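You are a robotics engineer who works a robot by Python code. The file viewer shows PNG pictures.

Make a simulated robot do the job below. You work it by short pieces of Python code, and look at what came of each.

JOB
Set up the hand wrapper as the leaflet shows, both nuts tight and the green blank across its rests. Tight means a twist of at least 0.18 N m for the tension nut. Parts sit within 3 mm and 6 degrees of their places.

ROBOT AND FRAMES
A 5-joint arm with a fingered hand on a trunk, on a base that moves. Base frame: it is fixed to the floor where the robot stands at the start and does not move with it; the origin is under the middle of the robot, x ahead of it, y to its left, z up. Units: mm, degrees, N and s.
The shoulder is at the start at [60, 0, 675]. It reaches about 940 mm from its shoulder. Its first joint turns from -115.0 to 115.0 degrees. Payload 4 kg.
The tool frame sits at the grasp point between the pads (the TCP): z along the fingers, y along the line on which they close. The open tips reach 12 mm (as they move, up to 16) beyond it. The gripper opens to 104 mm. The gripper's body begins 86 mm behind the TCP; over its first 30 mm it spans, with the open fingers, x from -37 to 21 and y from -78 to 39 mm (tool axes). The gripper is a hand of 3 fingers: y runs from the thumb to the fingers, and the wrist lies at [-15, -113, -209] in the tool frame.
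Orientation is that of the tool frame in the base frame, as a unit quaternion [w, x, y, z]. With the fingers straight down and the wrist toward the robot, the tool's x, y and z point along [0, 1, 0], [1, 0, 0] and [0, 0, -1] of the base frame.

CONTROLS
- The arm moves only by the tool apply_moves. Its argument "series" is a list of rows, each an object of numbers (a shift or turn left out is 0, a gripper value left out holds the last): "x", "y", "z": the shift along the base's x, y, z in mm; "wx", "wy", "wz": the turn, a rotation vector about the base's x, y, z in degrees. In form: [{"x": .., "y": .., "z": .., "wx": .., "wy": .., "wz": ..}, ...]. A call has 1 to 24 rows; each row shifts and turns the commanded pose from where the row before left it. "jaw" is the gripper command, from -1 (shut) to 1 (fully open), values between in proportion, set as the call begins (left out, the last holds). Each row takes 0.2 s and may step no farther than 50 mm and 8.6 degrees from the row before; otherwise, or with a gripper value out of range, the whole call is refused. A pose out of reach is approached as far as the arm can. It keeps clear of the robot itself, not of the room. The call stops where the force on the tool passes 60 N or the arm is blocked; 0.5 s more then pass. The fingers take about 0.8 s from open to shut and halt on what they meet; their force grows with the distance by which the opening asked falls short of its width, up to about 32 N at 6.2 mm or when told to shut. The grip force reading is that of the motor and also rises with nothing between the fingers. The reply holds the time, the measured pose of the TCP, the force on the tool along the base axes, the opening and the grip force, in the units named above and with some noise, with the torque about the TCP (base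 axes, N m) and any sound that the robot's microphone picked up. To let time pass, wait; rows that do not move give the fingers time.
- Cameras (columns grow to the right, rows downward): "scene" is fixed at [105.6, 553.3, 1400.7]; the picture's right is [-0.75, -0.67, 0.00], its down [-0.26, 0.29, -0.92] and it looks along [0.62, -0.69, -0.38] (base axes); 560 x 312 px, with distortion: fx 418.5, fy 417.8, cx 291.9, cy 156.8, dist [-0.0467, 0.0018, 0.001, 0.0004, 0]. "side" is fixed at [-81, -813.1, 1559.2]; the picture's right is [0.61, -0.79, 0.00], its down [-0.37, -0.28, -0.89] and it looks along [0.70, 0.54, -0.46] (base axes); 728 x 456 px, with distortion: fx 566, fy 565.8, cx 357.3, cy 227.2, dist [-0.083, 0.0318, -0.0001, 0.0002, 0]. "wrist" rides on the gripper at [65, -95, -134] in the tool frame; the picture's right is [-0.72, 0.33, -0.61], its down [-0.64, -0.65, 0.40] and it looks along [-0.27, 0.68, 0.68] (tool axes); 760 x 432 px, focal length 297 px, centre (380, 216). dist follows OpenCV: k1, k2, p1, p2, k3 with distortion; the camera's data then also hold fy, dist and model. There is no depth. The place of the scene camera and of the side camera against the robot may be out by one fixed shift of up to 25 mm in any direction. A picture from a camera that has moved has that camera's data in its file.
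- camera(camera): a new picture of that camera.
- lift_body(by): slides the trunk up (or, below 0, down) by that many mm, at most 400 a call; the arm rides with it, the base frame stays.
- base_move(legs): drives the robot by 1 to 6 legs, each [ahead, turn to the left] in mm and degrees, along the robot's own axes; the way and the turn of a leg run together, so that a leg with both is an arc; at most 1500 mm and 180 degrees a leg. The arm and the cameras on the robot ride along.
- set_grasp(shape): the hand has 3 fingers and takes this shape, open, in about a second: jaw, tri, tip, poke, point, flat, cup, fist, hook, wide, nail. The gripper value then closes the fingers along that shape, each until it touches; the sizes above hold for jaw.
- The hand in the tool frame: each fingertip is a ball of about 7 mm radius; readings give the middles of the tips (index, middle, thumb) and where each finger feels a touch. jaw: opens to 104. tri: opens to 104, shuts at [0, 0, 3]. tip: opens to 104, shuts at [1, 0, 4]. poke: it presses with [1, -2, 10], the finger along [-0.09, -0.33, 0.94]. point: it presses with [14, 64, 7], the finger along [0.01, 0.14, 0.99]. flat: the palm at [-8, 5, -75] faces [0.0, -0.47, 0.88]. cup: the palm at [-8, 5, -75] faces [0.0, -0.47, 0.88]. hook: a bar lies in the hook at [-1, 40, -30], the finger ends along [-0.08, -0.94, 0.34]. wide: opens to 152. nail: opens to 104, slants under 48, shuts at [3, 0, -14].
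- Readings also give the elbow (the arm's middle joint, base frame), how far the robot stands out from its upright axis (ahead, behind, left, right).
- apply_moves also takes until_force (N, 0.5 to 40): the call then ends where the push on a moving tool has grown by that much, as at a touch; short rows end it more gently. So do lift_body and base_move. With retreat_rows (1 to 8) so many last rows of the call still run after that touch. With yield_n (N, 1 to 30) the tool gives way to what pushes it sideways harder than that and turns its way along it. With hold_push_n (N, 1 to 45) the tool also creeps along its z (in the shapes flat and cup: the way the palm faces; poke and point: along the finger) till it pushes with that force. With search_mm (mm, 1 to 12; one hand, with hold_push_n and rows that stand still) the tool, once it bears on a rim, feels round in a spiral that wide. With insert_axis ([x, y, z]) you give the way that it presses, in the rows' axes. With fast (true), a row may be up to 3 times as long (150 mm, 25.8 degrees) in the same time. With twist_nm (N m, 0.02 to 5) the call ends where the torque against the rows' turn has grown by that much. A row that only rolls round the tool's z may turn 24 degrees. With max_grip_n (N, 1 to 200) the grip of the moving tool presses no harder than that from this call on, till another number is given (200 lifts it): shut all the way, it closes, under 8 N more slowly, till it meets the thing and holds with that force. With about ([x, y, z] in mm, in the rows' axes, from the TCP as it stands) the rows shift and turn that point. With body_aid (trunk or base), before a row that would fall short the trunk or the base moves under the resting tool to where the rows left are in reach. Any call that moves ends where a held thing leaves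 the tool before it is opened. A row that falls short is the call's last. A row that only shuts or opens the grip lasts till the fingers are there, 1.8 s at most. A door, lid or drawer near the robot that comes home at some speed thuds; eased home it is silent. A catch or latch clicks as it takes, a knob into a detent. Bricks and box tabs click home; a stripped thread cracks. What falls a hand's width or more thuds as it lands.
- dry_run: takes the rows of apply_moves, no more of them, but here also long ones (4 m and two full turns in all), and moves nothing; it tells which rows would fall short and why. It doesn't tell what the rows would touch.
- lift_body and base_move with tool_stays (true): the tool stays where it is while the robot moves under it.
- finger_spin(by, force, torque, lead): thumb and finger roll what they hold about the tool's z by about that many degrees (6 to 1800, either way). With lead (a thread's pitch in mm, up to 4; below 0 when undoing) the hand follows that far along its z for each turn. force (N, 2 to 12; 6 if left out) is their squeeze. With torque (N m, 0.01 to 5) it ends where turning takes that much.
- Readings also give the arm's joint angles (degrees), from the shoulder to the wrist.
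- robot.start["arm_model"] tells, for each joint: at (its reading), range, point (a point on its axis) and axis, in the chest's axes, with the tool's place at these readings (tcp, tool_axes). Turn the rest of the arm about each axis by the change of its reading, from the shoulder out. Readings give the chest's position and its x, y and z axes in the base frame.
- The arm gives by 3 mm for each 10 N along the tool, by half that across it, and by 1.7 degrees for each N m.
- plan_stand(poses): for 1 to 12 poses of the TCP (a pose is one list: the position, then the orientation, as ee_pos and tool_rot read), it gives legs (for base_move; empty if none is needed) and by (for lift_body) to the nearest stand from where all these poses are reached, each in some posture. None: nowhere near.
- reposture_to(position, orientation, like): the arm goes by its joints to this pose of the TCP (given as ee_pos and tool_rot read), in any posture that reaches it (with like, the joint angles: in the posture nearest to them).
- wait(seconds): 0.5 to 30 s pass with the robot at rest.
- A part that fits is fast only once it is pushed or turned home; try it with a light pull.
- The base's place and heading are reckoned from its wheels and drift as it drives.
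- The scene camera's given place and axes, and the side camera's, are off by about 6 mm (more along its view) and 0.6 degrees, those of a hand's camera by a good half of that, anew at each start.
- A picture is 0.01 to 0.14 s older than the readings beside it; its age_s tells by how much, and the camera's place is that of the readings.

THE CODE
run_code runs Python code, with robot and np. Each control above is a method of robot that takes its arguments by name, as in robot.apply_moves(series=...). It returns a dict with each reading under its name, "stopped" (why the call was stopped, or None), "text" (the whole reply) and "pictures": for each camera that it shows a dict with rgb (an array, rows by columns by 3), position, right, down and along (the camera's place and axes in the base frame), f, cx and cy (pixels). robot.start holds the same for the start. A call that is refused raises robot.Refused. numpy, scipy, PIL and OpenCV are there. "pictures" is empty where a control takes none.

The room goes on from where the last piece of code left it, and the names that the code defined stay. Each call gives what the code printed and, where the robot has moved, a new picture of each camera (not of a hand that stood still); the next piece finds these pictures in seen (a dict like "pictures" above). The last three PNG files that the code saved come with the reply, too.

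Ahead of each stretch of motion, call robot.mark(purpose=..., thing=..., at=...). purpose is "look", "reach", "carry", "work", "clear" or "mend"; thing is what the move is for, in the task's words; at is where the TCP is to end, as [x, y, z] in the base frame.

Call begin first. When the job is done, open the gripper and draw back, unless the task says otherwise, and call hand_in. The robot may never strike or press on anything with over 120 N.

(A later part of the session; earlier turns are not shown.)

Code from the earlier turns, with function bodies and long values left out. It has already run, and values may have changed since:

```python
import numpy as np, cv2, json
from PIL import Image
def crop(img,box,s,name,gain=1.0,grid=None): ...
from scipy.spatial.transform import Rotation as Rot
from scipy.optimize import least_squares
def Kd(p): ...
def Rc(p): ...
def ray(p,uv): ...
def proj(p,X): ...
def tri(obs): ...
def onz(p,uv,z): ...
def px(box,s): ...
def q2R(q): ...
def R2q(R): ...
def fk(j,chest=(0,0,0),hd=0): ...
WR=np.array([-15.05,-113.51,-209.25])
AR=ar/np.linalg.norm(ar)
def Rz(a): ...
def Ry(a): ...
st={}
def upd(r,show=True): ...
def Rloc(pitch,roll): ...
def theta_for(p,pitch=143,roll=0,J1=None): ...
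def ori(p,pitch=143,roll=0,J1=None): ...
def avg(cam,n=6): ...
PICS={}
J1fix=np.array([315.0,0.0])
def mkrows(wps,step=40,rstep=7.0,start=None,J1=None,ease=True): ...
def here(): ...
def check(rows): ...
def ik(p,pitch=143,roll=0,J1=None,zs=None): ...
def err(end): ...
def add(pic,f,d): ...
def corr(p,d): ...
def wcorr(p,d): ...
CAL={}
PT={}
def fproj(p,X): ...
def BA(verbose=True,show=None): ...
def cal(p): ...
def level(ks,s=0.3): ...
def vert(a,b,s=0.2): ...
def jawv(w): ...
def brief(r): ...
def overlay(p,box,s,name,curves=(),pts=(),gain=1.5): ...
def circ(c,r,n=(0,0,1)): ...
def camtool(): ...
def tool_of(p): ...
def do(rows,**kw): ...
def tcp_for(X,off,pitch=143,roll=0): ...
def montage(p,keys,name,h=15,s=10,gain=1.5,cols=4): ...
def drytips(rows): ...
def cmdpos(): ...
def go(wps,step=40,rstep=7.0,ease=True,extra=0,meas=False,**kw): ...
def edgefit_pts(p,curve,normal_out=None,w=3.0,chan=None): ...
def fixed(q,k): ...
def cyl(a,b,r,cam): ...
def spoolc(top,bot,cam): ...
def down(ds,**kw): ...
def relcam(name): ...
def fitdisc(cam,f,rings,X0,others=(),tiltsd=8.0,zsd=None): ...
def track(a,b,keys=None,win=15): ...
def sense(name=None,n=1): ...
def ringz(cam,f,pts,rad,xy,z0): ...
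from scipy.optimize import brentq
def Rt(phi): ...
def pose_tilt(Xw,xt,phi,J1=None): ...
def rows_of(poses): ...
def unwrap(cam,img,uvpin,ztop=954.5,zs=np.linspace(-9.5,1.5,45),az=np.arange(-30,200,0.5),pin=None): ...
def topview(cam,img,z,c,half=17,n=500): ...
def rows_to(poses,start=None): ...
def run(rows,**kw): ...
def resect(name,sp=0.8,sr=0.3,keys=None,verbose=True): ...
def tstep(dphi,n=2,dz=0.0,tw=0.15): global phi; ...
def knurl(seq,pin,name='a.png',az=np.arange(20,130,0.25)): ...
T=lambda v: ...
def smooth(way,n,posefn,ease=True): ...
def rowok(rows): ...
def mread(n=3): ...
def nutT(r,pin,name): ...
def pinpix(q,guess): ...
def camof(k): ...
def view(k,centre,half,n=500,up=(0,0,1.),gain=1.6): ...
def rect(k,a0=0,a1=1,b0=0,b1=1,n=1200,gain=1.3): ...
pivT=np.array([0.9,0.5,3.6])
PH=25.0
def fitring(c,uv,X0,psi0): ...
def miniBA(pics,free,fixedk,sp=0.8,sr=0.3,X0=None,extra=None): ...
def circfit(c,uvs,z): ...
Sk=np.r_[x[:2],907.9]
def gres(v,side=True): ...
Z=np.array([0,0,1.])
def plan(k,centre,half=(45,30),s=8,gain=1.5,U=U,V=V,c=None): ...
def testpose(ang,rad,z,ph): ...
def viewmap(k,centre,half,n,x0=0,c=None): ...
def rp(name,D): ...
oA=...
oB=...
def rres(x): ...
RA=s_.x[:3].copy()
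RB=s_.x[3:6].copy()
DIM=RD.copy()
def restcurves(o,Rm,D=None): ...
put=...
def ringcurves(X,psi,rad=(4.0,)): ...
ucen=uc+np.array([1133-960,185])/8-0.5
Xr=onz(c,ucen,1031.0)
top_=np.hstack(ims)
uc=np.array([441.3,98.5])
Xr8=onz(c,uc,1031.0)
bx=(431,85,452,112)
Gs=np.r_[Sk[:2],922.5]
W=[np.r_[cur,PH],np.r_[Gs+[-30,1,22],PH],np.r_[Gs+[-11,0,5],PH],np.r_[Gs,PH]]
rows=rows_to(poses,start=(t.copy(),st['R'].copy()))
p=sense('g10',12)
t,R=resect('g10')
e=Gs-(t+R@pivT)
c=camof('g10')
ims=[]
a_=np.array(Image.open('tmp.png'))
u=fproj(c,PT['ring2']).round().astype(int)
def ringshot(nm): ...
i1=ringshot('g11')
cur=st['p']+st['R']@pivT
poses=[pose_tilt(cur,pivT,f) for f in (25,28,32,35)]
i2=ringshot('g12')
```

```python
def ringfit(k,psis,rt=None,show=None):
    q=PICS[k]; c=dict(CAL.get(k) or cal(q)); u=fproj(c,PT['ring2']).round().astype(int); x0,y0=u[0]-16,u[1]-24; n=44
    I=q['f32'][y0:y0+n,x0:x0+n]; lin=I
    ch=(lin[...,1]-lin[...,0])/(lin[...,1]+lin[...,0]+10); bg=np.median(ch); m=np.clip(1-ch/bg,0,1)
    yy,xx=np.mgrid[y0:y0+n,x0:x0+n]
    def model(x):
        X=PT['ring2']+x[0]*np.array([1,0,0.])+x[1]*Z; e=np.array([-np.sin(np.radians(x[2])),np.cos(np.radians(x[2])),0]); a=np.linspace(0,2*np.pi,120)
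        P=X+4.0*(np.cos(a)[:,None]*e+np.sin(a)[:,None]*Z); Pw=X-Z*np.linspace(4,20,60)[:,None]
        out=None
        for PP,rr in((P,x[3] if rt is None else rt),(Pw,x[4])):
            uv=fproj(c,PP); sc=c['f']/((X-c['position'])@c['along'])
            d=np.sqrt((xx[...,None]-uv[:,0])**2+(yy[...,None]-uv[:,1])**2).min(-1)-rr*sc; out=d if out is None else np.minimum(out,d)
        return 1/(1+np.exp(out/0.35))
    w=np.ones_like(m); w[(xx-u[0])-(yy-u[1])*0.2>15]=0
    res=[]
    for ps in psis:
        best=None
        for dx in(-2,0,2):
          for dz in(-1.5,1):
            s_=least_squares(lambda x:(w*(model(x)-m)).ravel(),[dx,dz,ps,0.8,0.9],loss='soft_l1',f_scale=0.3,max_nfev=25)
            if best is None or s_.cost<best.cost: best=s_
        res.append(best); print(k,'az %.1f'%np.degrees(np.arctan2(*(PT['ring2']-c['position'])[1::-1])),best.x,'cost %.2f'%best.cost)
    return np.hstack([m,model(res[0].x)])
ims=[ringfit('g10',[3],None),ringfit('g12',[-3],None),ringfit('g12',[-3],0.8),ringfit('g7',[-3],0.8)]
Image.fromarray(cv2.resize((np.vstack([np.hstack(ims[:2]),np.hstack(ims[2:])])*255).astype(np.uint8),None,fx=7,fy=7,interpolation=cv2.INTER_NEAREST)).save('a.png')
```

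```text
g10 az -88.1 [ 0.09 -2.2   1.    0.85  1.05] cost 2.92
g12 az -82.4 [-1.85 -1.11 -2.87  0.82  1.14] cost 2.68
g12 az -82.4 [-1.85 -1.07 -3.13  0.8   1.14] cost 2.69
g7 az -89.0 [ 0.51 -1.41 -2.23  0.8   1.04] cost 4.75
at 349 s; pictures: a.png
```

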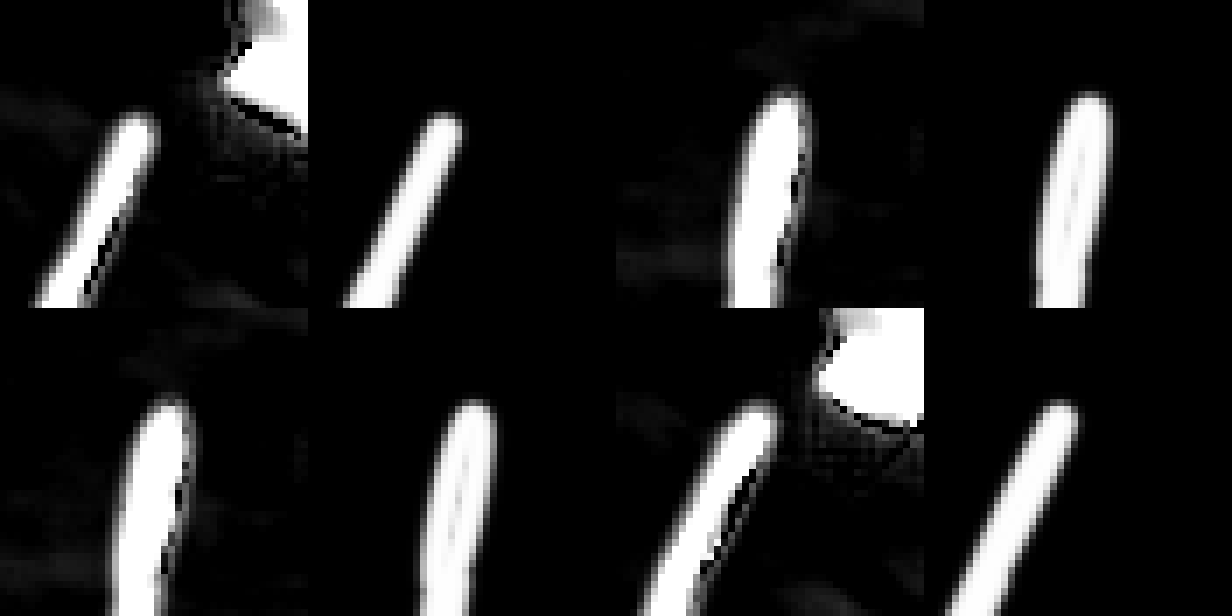

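```python
cur=st['p']+st['R']@pivT
poses=[pose_tilt(cur,pivT,f) for f in (35,37.5,39.5)]
r=run(rows_of([q[:2] for q in poses]))
robot.mark(purpose='clear',thing='thread guide',at=[618.,-520.,972.])
r=do([dict(x=0.0)],jaw=jawv(32))
p=sense('g13',12); im=ringfit('g13',[-5],0.82)
Image.fromarray(cv2.resize((im*255).astype(np.uint8),None,fx=7,fy=7,interpolation=cv2.INTER_NEAREST)).save('a.png')
```

```text
t: 349.6 | ee_pos: [663.7, -526.6, 924.2] | tool_rot: [0.032, 0.937, -0.083, 0.338] | ft_force: [0.3, -0.1, 0.2] | moment: [0.02, 0.02, -0.01] | grip_width: 6.1 | finger_force: 5.5 | fingertips: [[0.7, 11.4, 4.5], [-7.2, -2.7, -56.6], [-0.1, -12.6, 2.9]] | touch: [[0.4, 7.2, 5.3], -, [0.4, -6.9, 2.7]] | joint angles: [60.0, 23.3, 0.0, 110.6, 0.0, -6.0, 53.9]
tcp [ 661.98 -527.02  924.54]
t: 351.1 | ee_pos: [663.9, -526.5, 924.1] | tool_rot: [0.031, 0.937, -0.084, 0.338] | ft_force: [0.9, -0.3, 0.1] | mean force: [-0.2, -0.01, 0.1] | moment: [0.0, -0.02, 0.01] | grip_width: 31.2 | finger_force: 0.0 | fingertips: [[-0.1, 22.5, 4.0], [-9.4, -4.1, -48.1], [-0.1, -24.3, 3.5]] | joint angles: [60.0, 23.3, 0.0, 110.6, 0.0, -6.0, 53.9]
tcp [ 662.18 -526.89  924.48]
g13 az -79.2 [-0.03 -2.12 -4.6   0.8   1.52] cost 22.13
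at 351 s; pictures: scene, wrist, side, a.png
```

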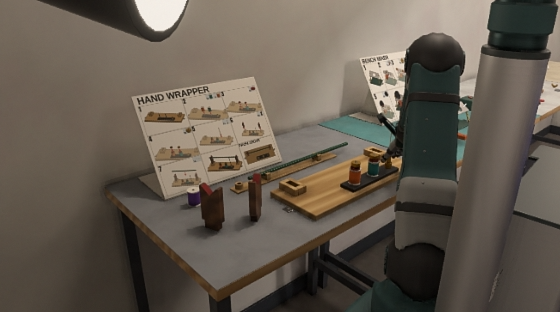

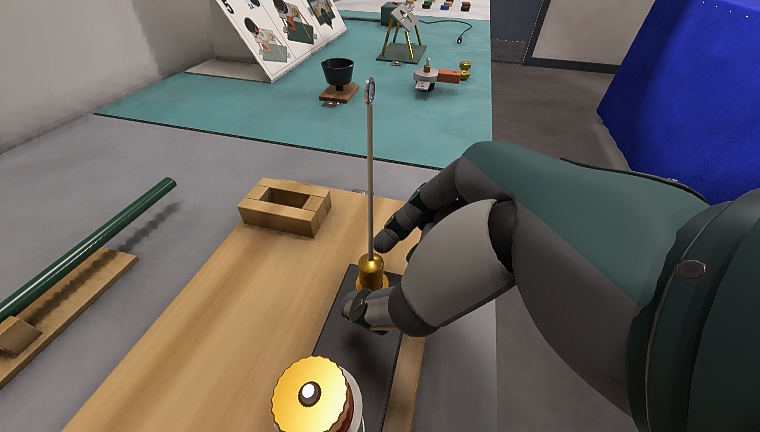

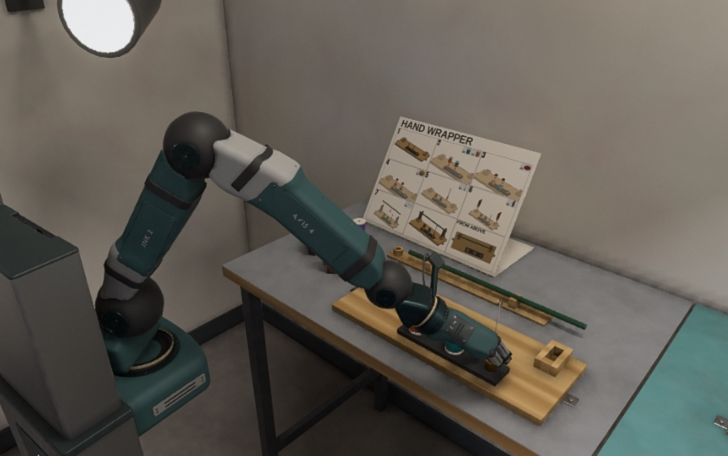

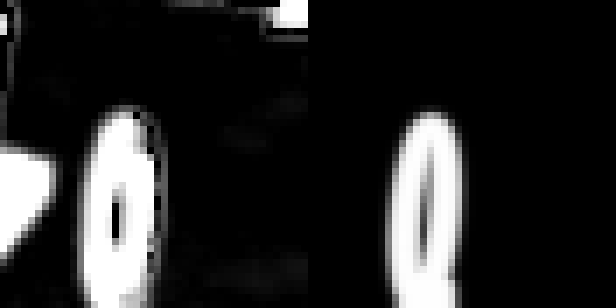

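```python
def phi_for(Xw,yaw,J1=None,xt=None):
    xt=pivT if xt is None else xt
    def f(ph):
        R_=pose_tilt(Xw,xt,ph,J1)[1]; return (np.degrees(np.arctan2(R_[1,1],R_[0,1]))-yaw+180)%360-180
    return brentq(f,-40,40)
GA=np.r_[RA[:2],962.0]; phA=phi_for(GA,RA[2]); print('phi A',phA)
cur=st['p']+st['R']@pivT
W=[np.r_[cur,39.5],np.r_[cur+[-14,1,6],39],np.r_[cur+[-34,4,24],36],np.r_[616,-508,975,30]]
poses=smooth(W,5,lambda v:pose_tilt(v[:3],pivT,v[3]))
rows=rows_to(poses,start=(st['p'].copy(),st['R'].copy()))
if rowok(rows): r=run(rows)
cur=st['p']+st['R']@pivT
W=[np.r_[cur,30],np.r_[622,-440,1012,23],np.r_[690,-250,1030,8],np.r_[785,-60,1025,-4],np.r_[GA+[-6,-8,46],phA],np.r_[GA+[0,0,34],phA]]
poses=smooth(W,19,lambda v:pose_tilt(v[:3],pivT,v[3]))
rows=rows_to(poses,start=(st['p'].copy(),st['R'].copy()))
robot.mark(purpose='reach',thing='rest',at=[float(v) for v in pose_tilt(GA,pivT,phA)[0]])
if rowok(rows):
    r=run(rows,jaw=jawv(76))
    p=sense('a0',10); c=cal(p)
    overlay(c,(230,190,430,390),5,'a.png',curves=restcurves(np.r_[RA[:2],860],Rz(RA[2])),gain=1.8)
```

```text
phi A -9.424166087456767
n 5 max step 18.8 mm 3.1 deg
t: 352.5 | ee_pos: [612.9, -505.8, 978.6] | tool_rot: [0.018, 0.964, -0.054, 0.261] | ft_force: [-0.6, 0.7, 0.0] | moment: [-0.04, 0.0, 0.01] | grip_width: 31.2 | finger_force: 0.1 | fingertips: [[-0.1, 22.5, 4.0], [-9.4, -4.1, -48.1], [-0.1, -24.3, 3.5]] | joint angles: [62.9, 13.1, 0.0, 111.3, 0.0, 8.9, 44.0]
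tcp [ 613.51 -505.53  978.29]
n 19 max step 39.7 mm 8.7 deg
at 353 s; pictures: scene, wrist, side
```

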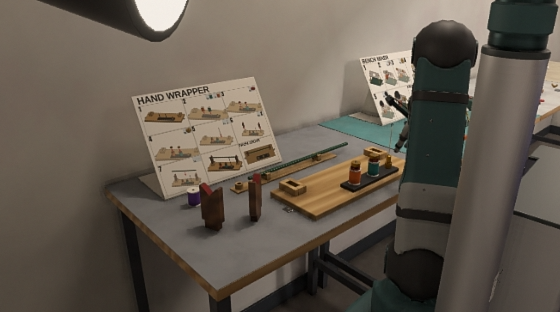

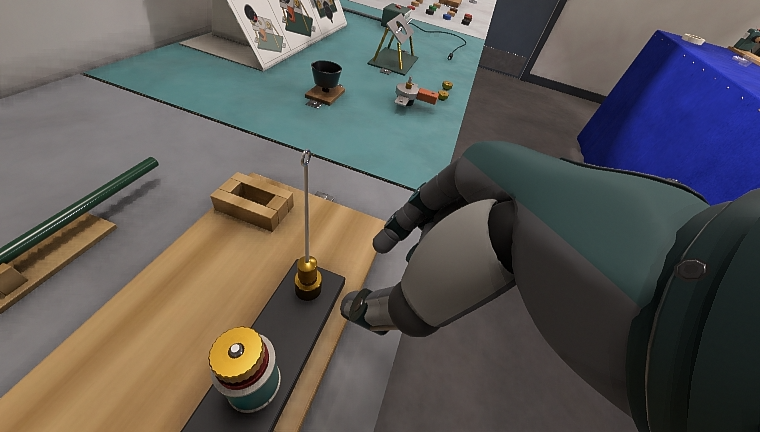

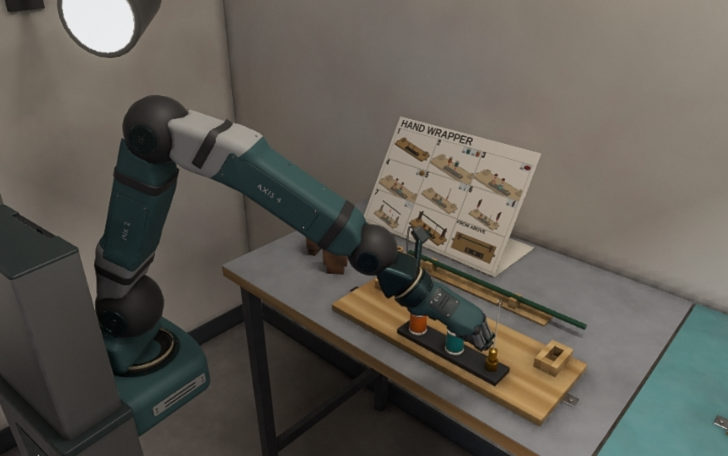

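```python
poses=smooth(W,23,lambda v:pose_tilt(v[:3],pivT,v[3]))
rows=rows_to(poses,start=(st['p'].copy(),st['R'].copy()))
if rowok(rows):
    r=run(rows,jaw=jawv(76))
    p=sense('a0',10); c=cal(p)
    overlay(c,(230,190,430,390),5,'a.png',curves=restcurves(np.r_[RA[:2],860],Rz(RA[2])),gain=1.8)
```

```text
n 23 max step 32.8 mm 7.2 deg
t: 357.5 | ee_pos: [830.7, 23.3, 998.6] | tool_rot: [0.062, 0.61, 0.788, -0.056] | ft_force: [-0.3, 0.2, -0.6] | moment: [0.0, 0.0, -0.01] | grip_width: 78.1 | finger_force: 0.2 | fingertips: [[-0.8, 45.6, 4.2], [-8.8, -3.9, -46.8], [0.0, -46.6, 2.8]] | joint angles: [-1.9, 5.3, 0.0, 111.0, 0.0, 26.4, -15.8]
tcp [830.24  21.75 999.55]
at 358 s; pictures: scene, wrist, side, a.png
```

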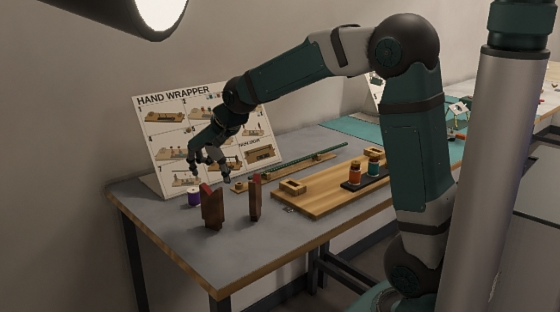

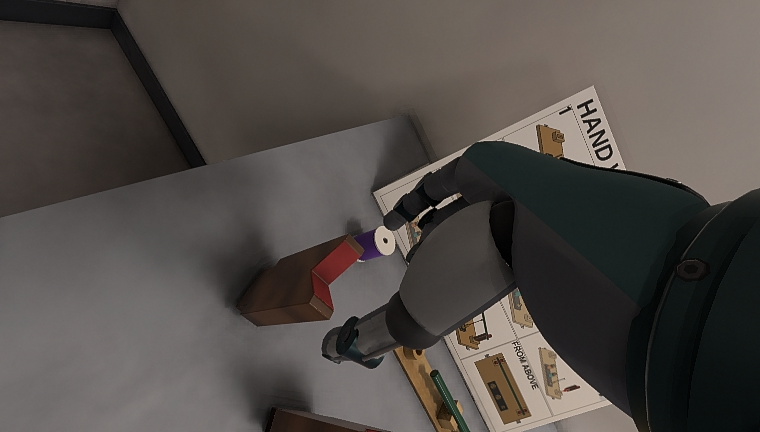

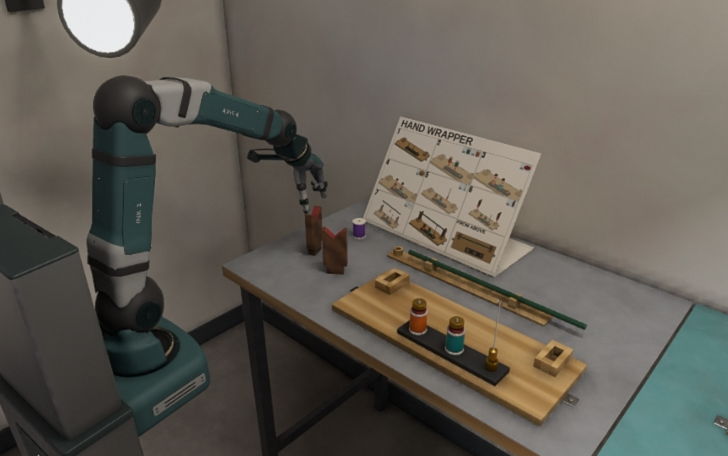

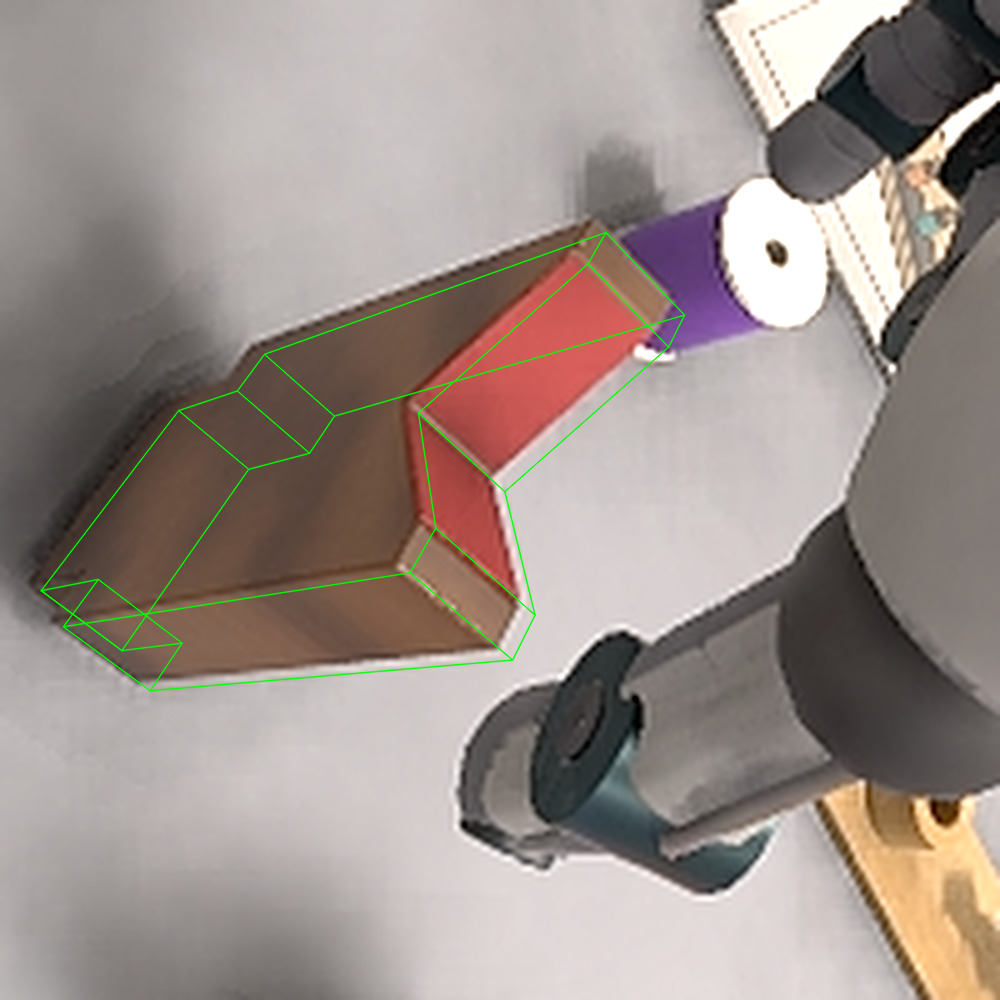

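```python
fa=px((230,190),5)
oA.append(('a0',fa,{('t',-1,1):(398,566),('t',-1,-1):(500,648),('t',1,1):(592,216),('t',1,-1):(671,297),('v',0,1):(405,402),('s',-1,1):(54,620),('s',-1,-1):(138,682),('s',1,1):(253,345),('b',-1,1):(30,583),('b',1,1):(168,398)}))
put=montage(c,['purple','lfBL','trFL','blankL'],'b.png',cols=4,h=15,s=10)
from scipy.ndimage import map_coordinates
def edgepts(c,P0,P1,n=12,rng=2.5,m=(0.12,0.88)):
    """sub-pixel edge points near the projected segment"""
    g=np.sqrt(np.clip(c['f32'],0,255)); out=[]
    u0,u1=fproj(c,P0),fproj(c,P1); d=(u1-u0)/np.linalg.norm(u1-u0); nn=np.array([-d[1],d[0]])
    ss=np.arange(-rng-1,rng+1.01,0.25)
    for f in np.linspace(m[0],m[1],n):
        u=fproj(c,P0+(P1-P0)*f); prof=0
        for w in(-1.5,-0.75,0,0.75,1.5):
            pts=u+w*d+ss[:,None]*nn; prof=prof+np.stack([map_coordinates(g[...,ch],[pts[:,1],pts[:,0]],order=1,mode='nearest') for ch in range(3)],1)/5
        gr=np.linalg.norm(prof[4:]-prof[:-4],axis=1); sm=ss[2:-2]; gr[np.abs(sm)>rng]=0; i=int(np.argmax(gr))
        if gr[i]<0.5 or i<2 or i>len(gr)-3: continue
        w_=np.clip(gr[max(0,i-3):i+4]-0.5*gr[i],0,None); out.append(u+nn*(w_@sm[max(0,i-3):i+4])/w_.sum())
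    return np.array(out)
def linedist(c,P0,P1,pts):
    u0,u1=fproj(c,P0),fproj(c,P1); d=(u1-u0)/np.linalg.norm(u1-u0); return (pts-u0)@np.array([-d[1],d[0]])
def rres(x):
    r=[]; cs={'a0':wcorr(cal(PICS['a0']),x[12:18]),'W4':wcorr(camof('W4'),x[18:24]),'W5':wcorr(camof('W5'),x[24:30]),'W6':wcorr(camof('W6'),x[30:36])}
    for obs,ps in((oA,x[:3]),(oB,x[3:6])):
        for k,m,d in obs:
            for nm,q in d.items(): r+=list((fproj(cs[k],np.r_[ps[:2],860]+Rz(ps[2])@rp(nm,x[6:12]))-m(*q))/0.5)
    r+=list(x[12:18]/[.8,.8,.8,.2,.2,.2])+list(x[18:]/np.tile([.5,.5,.5,.1,.1,.1],3))
    return np.array(r)
s_=least_squares(rres,np.r_[RA,RB,DIM,np.zeros(24)],loss='soft_l1'); x=s_.x; print(x[:18],np.sqrt(np.diag(np.linalg.inv(s_.jac.T@s_.jac)))[:12],np.abs(s_.fun).max()*0.5)
RA=x[:3].copy(); RB=x[3:6].copy(); DIM=x[6:12].copy()
def setcal(nm,x6):
    p0=cal(PICS[nm]); c=wcorr(p0,x6); CAL[nm]=c; D=Rot.from_rotvec(np.radians(x6[3:])).as_matrix()
    return c['position']+D@(p0['tcp']-p0['position']),D@p0['toolR']
t,R=setcal('a0',x[12:18]); print(t,'closing dir',np.degrees(np.arctan2(R[1,1],R[0,1])),'y slope',np.degrees(R[2,1]))
overlay(camof('a0'),(230,190,430,390),5,'a.png',curves=restcurves(np.r_[RA[:2],860],Rz(RA[2])),gain=1.8)
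```

```text
[828.52  24.57  14.61 785.93 -77.63 -58.61  55.36  17.45 113.9   38.49  21.46  92.19   0.46  -0.82   0.1   -0.07  -0.07  -0.44] [0.69 0.51 0.29 0.78 0.65 0.34 0.32 0.16 0.24 0.44 0.31 0.31] 1.0968515738538125
[830.38  19.9  999.87] closing dir 13.924204208499091 y slope -0.6482663804131648
at 358 s; pictures: b.png, a.png
```

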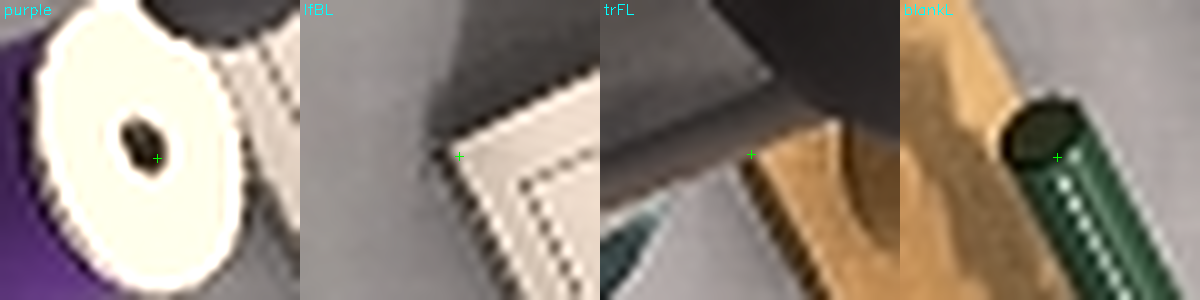

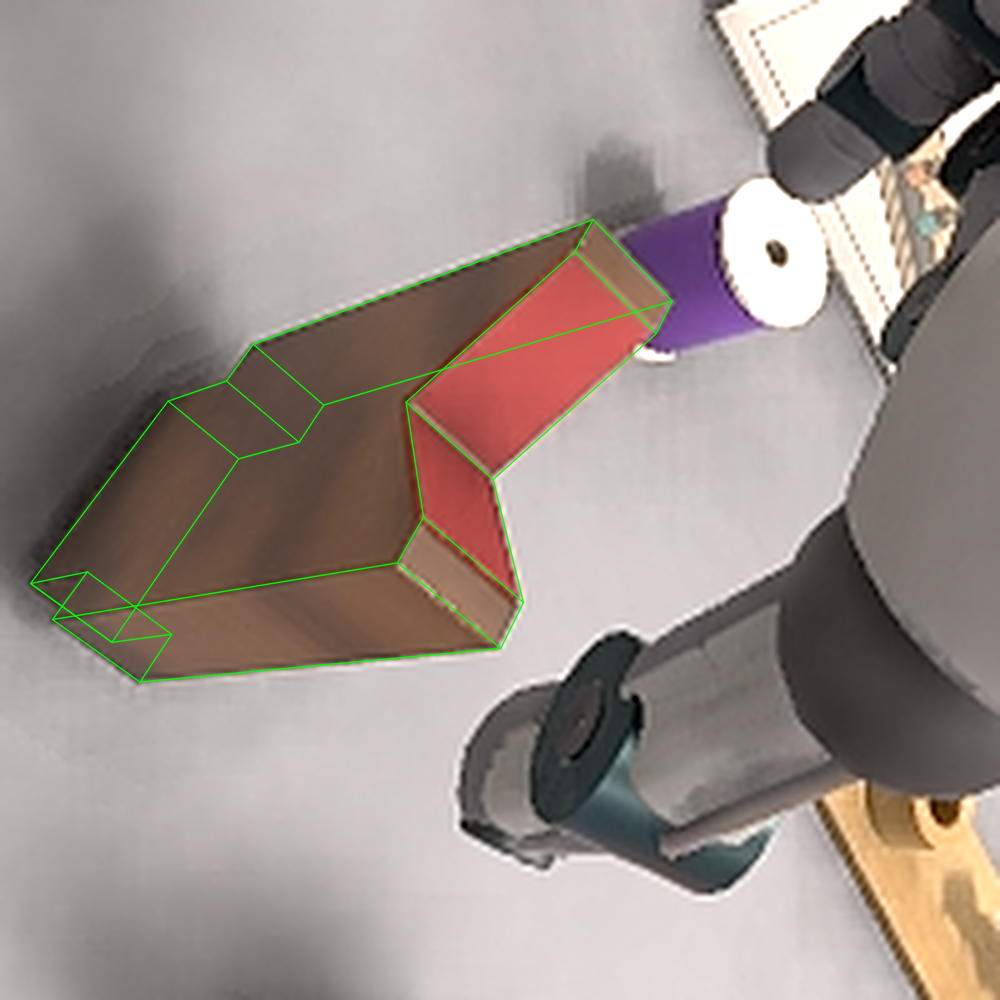

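```python
def R0of(ph,eps=0.0):
    # eps>0 lifts the finger side (rotation about the level axis across the closing line)
    return Rot.from_rotvec([0,-np.radians(eps),0]).as_matrix()@Rt(ph)
def pose2(Xw,xt,R0,J1=None):
    J1=J1fix if J1 is None else np.array(J1,float); Xw=np.array(Xw,float); xt=np.array(xt,float)
    def f(th):
        R=Rz(th)@R0; w=Xw+R@(WR-xt); a=R@AR; d=w[:2]-J1
        return (d[0]*a[1]-d[1]*a[0])/np.linalg.norm(d)
    d=Xw[:2]-J1; a=R0@AR; t0=np.degrees(np.arctan2(d[1],d[0])-np.arctan2(a[1],a[0]))
    th=brentq(f,t0-25,t0+25); R=Rz(th)@R0
    return Xw-R@xt,R,th
def yawof(R): return np.degrees(np.arctan2(R[1,1],R[0,1]))
print(R0of(-9,1.0)[:,1])
pivR=np.array([0.7,0.5,3.6])
GA=np.r_[RA[:2],962.0]
phA=brentq(lambda ph:yawof(pose2(GA,pivR,R0of(ph,0.8))[1])-RA[2],-20,0); print(phA)
def interp(p0,R0_,p1,R1_,fr,frz=None):
    dv=Rot.from_matrix(R1_@R0_.T).as_rotvec(); out=[]
    for i,f in enumerate(fr):
        q=p0+(p1-p0)*f
        if frz is not None: q[2]=p0[2]+(p1[2]-p0[2])*frz[i]
        out.append((q,Rot.from_rotvec(dv*f).as_matrix()@R0_))
    return out
p1,R1,_=pose2(GA,pivR,R0of(phA,0.8))
poses=interp(t,R,p1,R1,[0.5,0.9,1,1,1],[0.15,0.45,0.75,0.93,1])
rows=rows_of([(t,R)]+poses); print(np.round([[v for v in q.values()] for q in rows],1))
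r=run(rows)
p=sense('a1',10); c=cal(p)
overlay(c,(250,180,450,380),5,'a.png',curves=restcurves(np.r_[RA[:2],860],Rz(RA[2])),gain=1.8)
```

```text
[1.   0.   0.02]
-9.753264237364682
[[ -1.2   2.2  -5.1   0.2  -0.7   0.3]
 [ -1.    1.8 -10.3   0.1  -0.6   0.3]
 [ -0.2   0.4 -10.3   0.   -0.1   0.1]
 [  0.    0.   -6.2   0.    0.    0. ]
 [  0.    0.   -2.4   0.    0.    0. ]]
t: 358.9 | ee_pos: [827.1, 28.4, 964.6] | tool_rot: [0.072, 0.608, 0.79, -0.047] | ft_force: [-0.2, -0.1, -0.8] | moment: [0.04, 0.03, 0.02] | grip_width: 78.1 | finger_force: 0.0 | fingertips: [[-0.8, 45.6, 4.2], [-8.8, -3.9, -46.8], [0.0, -46.6, 2.8]] | joint angles: [-2.5, 6.5, 0.0, 116.1, 0.0, 18.6, -15.7]
tcp [826.43  27.57 964.94]
at 359 s; pictures: scene, wrist, side, a.png
```

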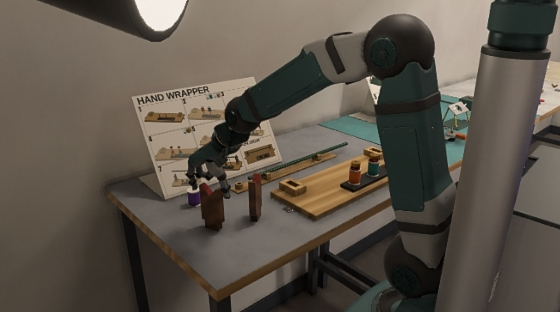

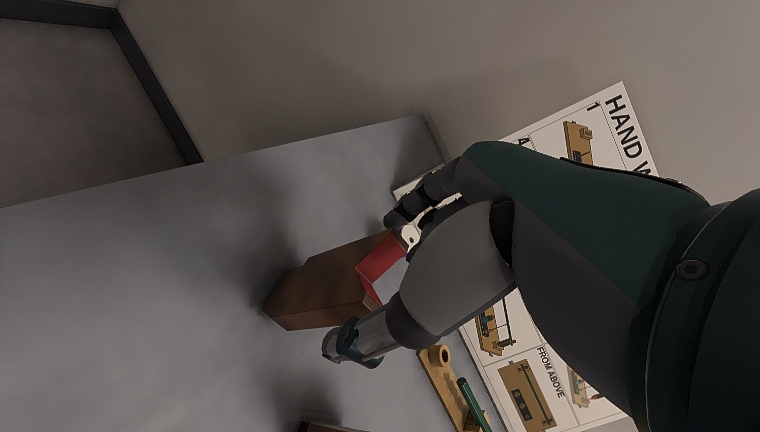

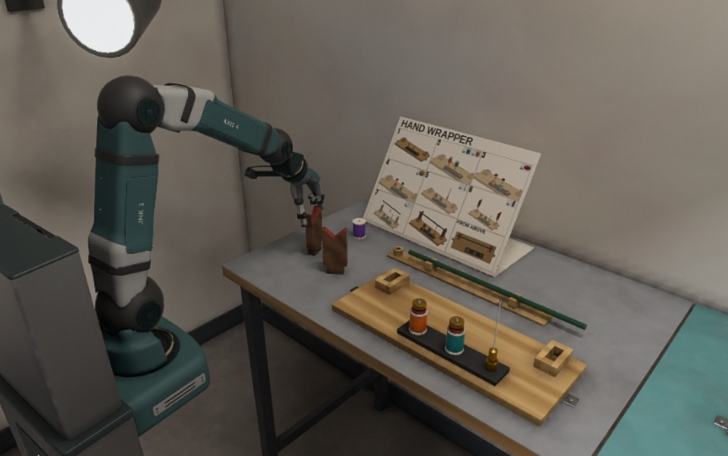

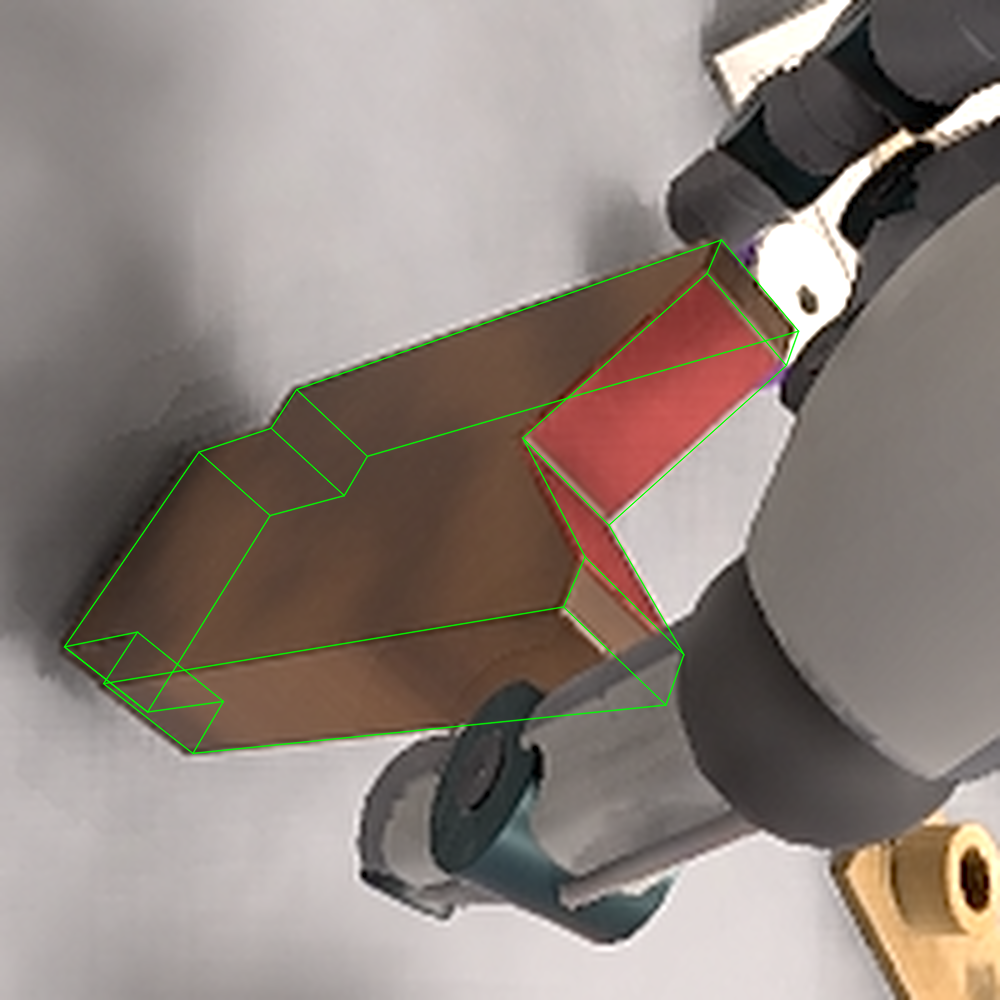

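```python
def restedges():
    W_,T_,H_,Lt,Ht,Hv=DIM; w=W_/2; b=T_/2; l=Lt/2; vw=21.5
    return dict(nl=([-w,b,Ht],[-w,b,H_]),nr=([-w,-b,Ht],[-w,-b,H_-35]),fl=([w,b,Ht],[w,b,H_]),sn=([-w,b,Ht],[-w,-b,Ht]),bl=([-l,b,0],[l,b,0]),
      tf=([w,b,H_],[w,-b,H_]),vr=([0,-b,Hv],[vw,-b,H_]),tnl=([l,b,0],[l,b,Ht]),tn=([-w,b,H_],[-w,0,H_]),sf=([l,b,Ht],[w,b,Ht]))
def fitrest(c,o,Rm,keys,prior,iters=3,rng=2.5,corners=(),verbose=True):
    """prior: sd of (along, across, up [mm]; rot about along, across, up [deg]); rotation about the pinch level"""
    E=restedges(); cen=np.array([0,0,102.]); x=np.zeros(6)
    def pose(x):
        R2=Rm@Rot.from_rotvec(np.radians(x[3:])).as_matrix(); return o+Rm@(cen+x[:3])-R2@cen,R2
    for it in range(iters):
        o2,R2=pose(x); obs={k:edgepts(c,o2+R2@np.array(E[k][0]),o2+R2@np.array(E[k][1]),rng=rng if it==0 else 1.5,n=14 if k in('nl','nr','fl') else 6) for k in keys}
        def res(x):
            o2,R2=pose(x)
            return np.concatenate([linedist(c,o2+R2@np.array(E[k][0]),o2+R2@np.array(E[k][1]),P)/0.6 for k,P in obs.items() if len(P)]+[(fproj(c,o2+R2@rp(nm,DIM))-uv)/0.5 for nm,uv in corners]+[x/np.array(prior)])
        s_=least_squares(res,x,loss='soft_l1'); x=s_.x
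    o2,R2=pose(x)
    if verbose: print('dx',x,'sd',np.sqrt(np.diag(np.linalg.inv(s_.jac.T@s_.jac))),{k:(len(P),round(float(np.mean(linedist(c,o2+R2@np.array(E[k][0]),o2+R2@np.array(E[k][1]),P))),2)) for k,P in obs.items() if len(P)})
    return o2,R2
c=cal(p); oa,Ra=fitrest(c,np.r_[RA[:2],860],Rz(RA[2]),['nl','nr','fl','sn','tf','vr','tn','tnl'],[2,2,1,.3,.3,.5])
t,R=p['tcp'],p['toolR']; print('pinch in rest frame',Ra.T@(t+R@pivR-oa),'tool y in rest frame',np.degrees(Ra.T@R[:,1]))
```

```text
dx [-1.06  0.85  0.64  0.07 -0.03  0.8 ] sd [0.26 0.26 0.36 0.17 0.12 0.22] {'nl': (14, 0.19), 'nr': (14, -0.21), 'fl': (14, 0.11), 'sn': (6, 0.13), 'tf': (6, -0.25), 'vr': (6, -0.04), 'tn': (6, 0.07), 'tnl': (6, -0.16)}
pinch in rest frame [  0.38   2.65 100.64] tool y in rest frame [57.29 -0.51  0.77]
at 359 s; pictures: none, as the robot has not moved
```

```python
d=-Ra@np.array([0.3,2.65,-1.0])
r=do([dict(x=float(d[0]),y=float(d[1]),z=float(d[2])),dict(x=0.0)],jaw=jawv(68))
p=sense('a2',8); c=cal(p); oa,Ra=fitrest(c,oa,Ra,['nl','nr','fl','sn','tf','vr','tnl'],[2,2,1,.3,.3,.5],rng=3.5)
t,R=p['tcp'],p['toolR']; e=Ra.T@(t+R@pivR-oa); print('pinch in rest frame',e)
if abs(e[1])<1.1:
    r=do([dict(x=0.0)],jaw=-1,max_grip_n=12)
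    p=sense('a3',8); c=cal(p); oa,Ra=fitrest(c,oa,Ra,['nl','nr','fl','sn','tf','vr','tnl'],[2,2,1,.5,.5,1],rng=3.0)
    t,R=p['tcp'],p['toolR']; print('pinch in rest frame',Ra.T@(t+R@pivR-oa))
overlay(c,(250,180,450,380),5,'a.png',curves=restcurves(oa,Ra),gain=1.8)
```

```text
t: 360.4 | ee_pos: [826.4, 23.9, 965.7] | tool_rot: [0.073, 0.607, 0.79, -0.049] | ft_force: [-0.8, -0.8, -0.1] | moment: [0.01, -0.04, 0.0] | grip_width: 69.1 | finger_force: 0.1 | fingertips: [[0.7, 41.6, 3.8], [-8.8, -3.9, -46.8], [0.3, -40.5, 3.4]] | joint angles: [-2.2, 6.4, 0.0, 115.8, 0.0, 18.9, -16.0]
tcp [826.71  23.46 966.8 ]
dx [ 0.16 -1.3   0.21  0.02  0.49 -0.03] sd [0.47 0.39 0.39 0.23 0.31 0.24] {'nl': (14, 0.04), 'nr': (14, -0.1), 'fl': (14, 0.16), 'sn': (6, 0.08), 'tf': (6, -0.13), 'vr': (6, -0.1), 'tnl': (6, -0.31)}
pinch in rest frame [ -0.6   -0.1  102.29]
t: 362.1 | ee_pos: [826.3, 23.8, 965.5] | tool_rot: [0.073, 0.607, 0.79, -0.049] | ft_force: [-0.4, 0.2, 0.2] | mean force: [0.29, -0.21, 0.1] | moment: [0.01, 0.0, 0.05] | grip_width: 49.0 | finger_force: 11.8 | fingertips: [[0.3, 30.6, 3.7], [-8.6, -3.7, -53.4], [-0.2, -34.5, 3.1]] | touch: [[0.5, 25.4, 4.5], -, [1.1, -30.0, 2.7]] | joint angles: [-2.2, 6.5, 0.0, 115.8, 0.0, 18.9, -16.0]
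tcp [826.67  23.42 966.59]
dx [-0.56 -0.45 -0.16 -0.08  0.45  0.23] sd [0.53 0.45 0.43 0.29 0.36 0.25] {'nl': (14, 0.06), 'nr': (14, -0.09), 'fl': (14, 0.12), 'sn': (6, 0.06), 'tf': (6, -0.25), 'vr': (6, -0.17), 'tnl': (6, -0.13)}
pinch in rest frame [ -0.09   0.33 102.24]
at 362 s; pictures: scene, wrist, side, a.png
```

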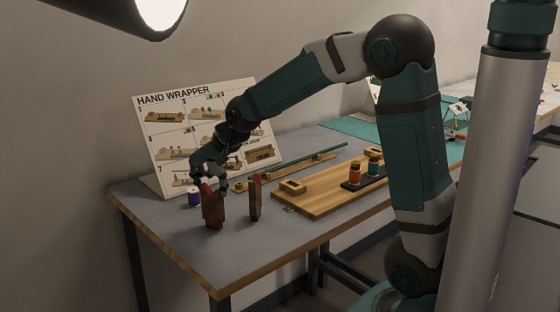

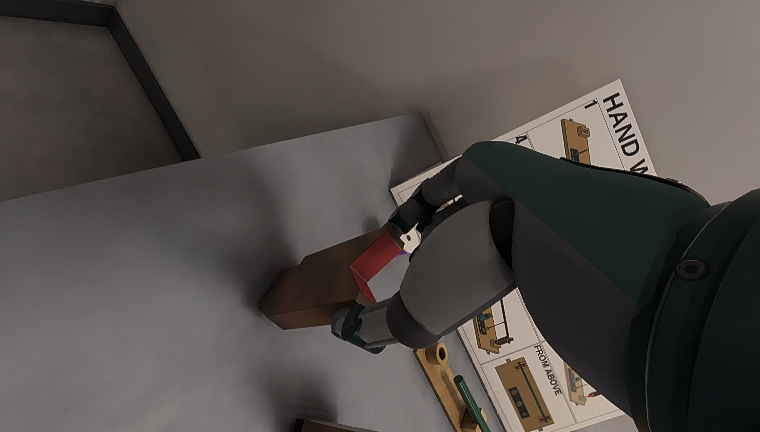

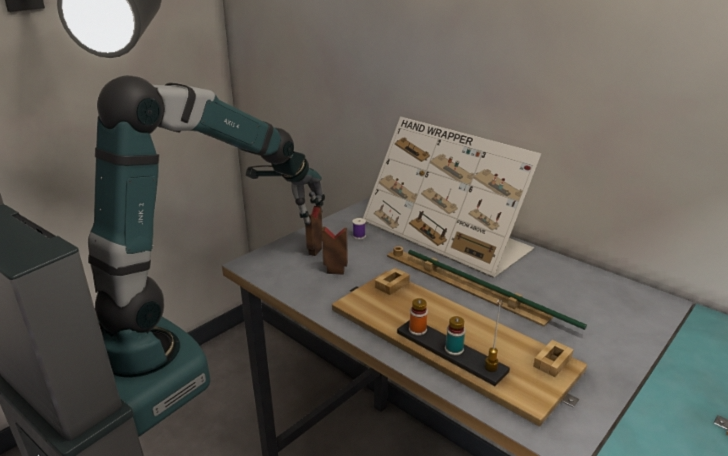

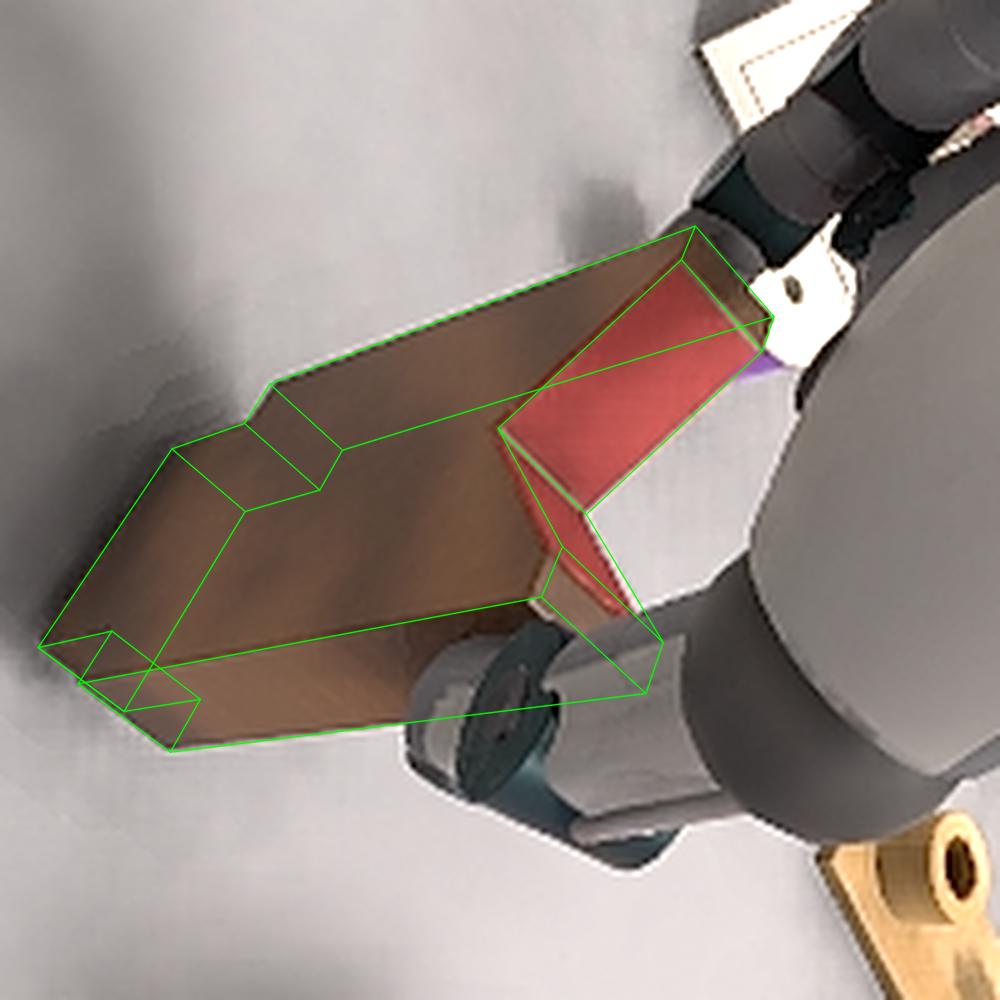

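```python
DIMX=np.r_[DIM,21.5]
def restedges(D=None):
    W_,T_,H_,Lt,Ht,Hv,vw=DIMX if D is None else D; w=W_/2; b=T_/2; l=Lt/2
    return dict(nl=([-w,b,Ht],[-w,b,H_-20]),nr=([-w,-b,Ht],[-w,-b,H_-35]),fl=([w,b,Ht],[w,b,H_-15]),sn=([-w,b,Ht],[-w,-b,Ht]),bl=([-l,b,0],[l,b,0]),
      tf=([w,b,H_],[w,-b,H_]),vr=([0,-b,Hv],[vw,-b,H_]),vn=([0,-b,Hv],[-vw*0.6,-b,Hv+0.6*(H_-Hv)]),tnl=([l,b,0],[l,b,Ht]),tn=([-w,b,H_],[-w,3,H_]),sf=([l,b,Ht],[w,b,Ht]),
      vb=([0,b,Hv],[0,-b,Hv]),bn=([-l,b,0],[-l,-b,0]),tfr=([vw,-b,H_],[w,-b,H_]))
keys=['nl','nr','fl','sn','tf','vr','vn','tnl','sf']
pics=['a0','a1','a2']; base={k:cal(PICS[k]) for k in pics}
cor={'a0':{('t',-1,1):px((230,190),5)(398,566),('t',-1,-1):px((230,190),5)(500,648),('b',-1,1):px((230,190),5)(30,583),('t',1,1):px((230,190),5)(592,216)},
     'a1':{('t',-1,1):px((250,180),5)(560,608),('b',-1,1):px((250,180),5)(64,648),('t',1,1):px((250,180),5)(720,238)}}
x=np.r_[RA,DIMX,s_.x[12:18] if len(s_.x)>17 else np.array([0.46,-0.82,0.1,-0.07,-0.07,-0.44]),np.zeros(12)]
for it in range(4):
    E=restedges(x[3:10]); o=np.r_[x[:2],860]; Rm=Rz(x[2]); obs={}
    for i,k in enumerate(pics):
        c=wcorr(base[k],x[10+6*i:16+6*i]); c['f32']=PICS[k]['f32']
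        obs[k]={e:edgepts(c,o+Rm@np.array(E[e][0]),o+Rm@np.array(E[e][1]),rng=3.5 if it==0 else 1.5,n=14 if e in('nl','nr','fl') else 6) for e in keys}
    def res(x):
        E=restedges(x[3:10]); o=np.r_[x[:2],860]; Rm=Rz(x[2]); r=[]
        for i,k in enumerate(pics):
            c=wcorr(base[k],x[10+6*i:16+6*i]); r.append(x[10+6*i:16+6*i]/[.8,.8,.6,.15,.15,.3])
            r+=[linedist(c,o+Rm@np.array(E[e][0]),o+Rm@np.array(E[e][1]),P)/0.6 for e,P in obs[k].items() if len(P)]
            r+=[(fproj(c,o+Rm@rp(nm,x[3:9]))-uv)/0.4 for nm,uv in cor.get(k,{}).items()]
        for k,m,d in oA[:2]:
            r+=[(fproj(camof(k),o+Rm@rp(nm,x[3:9]))-m(*q))/0.8 for nm,q in d.items()]
        return np.concatenate(r)
    s2=least_squares(res,x,loss='soft_l1'); x=s2.x
print(x[:10],np.sqrt(np.diag(np.linalg.inv(s2.jac.T@s2.jac)))[:10]); print(x[10:].reshape(3,6))
RA=x[:3].copy(); DIMX=x[3:10].copy(); DIM=DIMX[:6]
for i,k in enumerate(pics): t,R=setcal(k,x[10+6*i:16+6*i])
c=wcorr(cal(PICS['a3']),x[22:28]); c['f32']=PICS['a3']['f32']; t,R=setcal('a3',x[22:28])
f5=px((250,180),5)
oa,Ra=fitrest(c,np.r_[RA[:2],860],Rz(RA[2]),keys,[1.5,1.5,.5,.5,.5,1],rng=2.5,corners=[(('t',-1,1),f5(528,601)),(('b',-1,1),f5(38,646))])
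print('pinch in rest frame',Ra.T@(t+R@pivR-oa),'rest up',np.degrees(Ra[:2,2]),'rest yaw - tool yaw',np.degrees(np.arctan2(Ra[1,0],Ra[0,0]))-yawof(R))
HA=(R.T@(oa-t),R.T@Ra)
overlay(c,(250,180,450,380),5,'a.png',curves=restcurves(oa,Ra),gain=1.8)
```

```text
[828.76  24.39  15.11  56.06  17.09 113.97  39.02  21.08  92.43  21.38] [0.51 0.2  0.21 0.24 0.12 0.28 0.49 0.48 0.36 0.49]
[[ 0.23 -1.42  0.29 -0.04 -0.12 -0.25]
 [ 0.53 -0.22  0.03 -0.05 -0.03 -0.05]
 [ 0.65  0.78 -0.42  0.05 -0.08 -0.1 ]]
dx [-1.29  0.23  0.19 -0.46  0.01 -0.13] sd [0.26 0.26 0.33 0.16 0.15 0.19] {'nl': (14, 0.04), 'nr': (14, -0.01), 'fl': (14, 0.03), 'sn': (6, -0.11), 'tf': (6, -0.29), 'vr': (6, 0.02), 'vn': (6, 0.06), 'tnl': (6, -0.22), 'sf': (6, 0.1)}
pinch in rest frame [  0.44  -0.1  102.45] rest up [-0.11  0.45] rest yaw - tool yaw 0.23062952667195447
at 362 s; pictures: a.png
```

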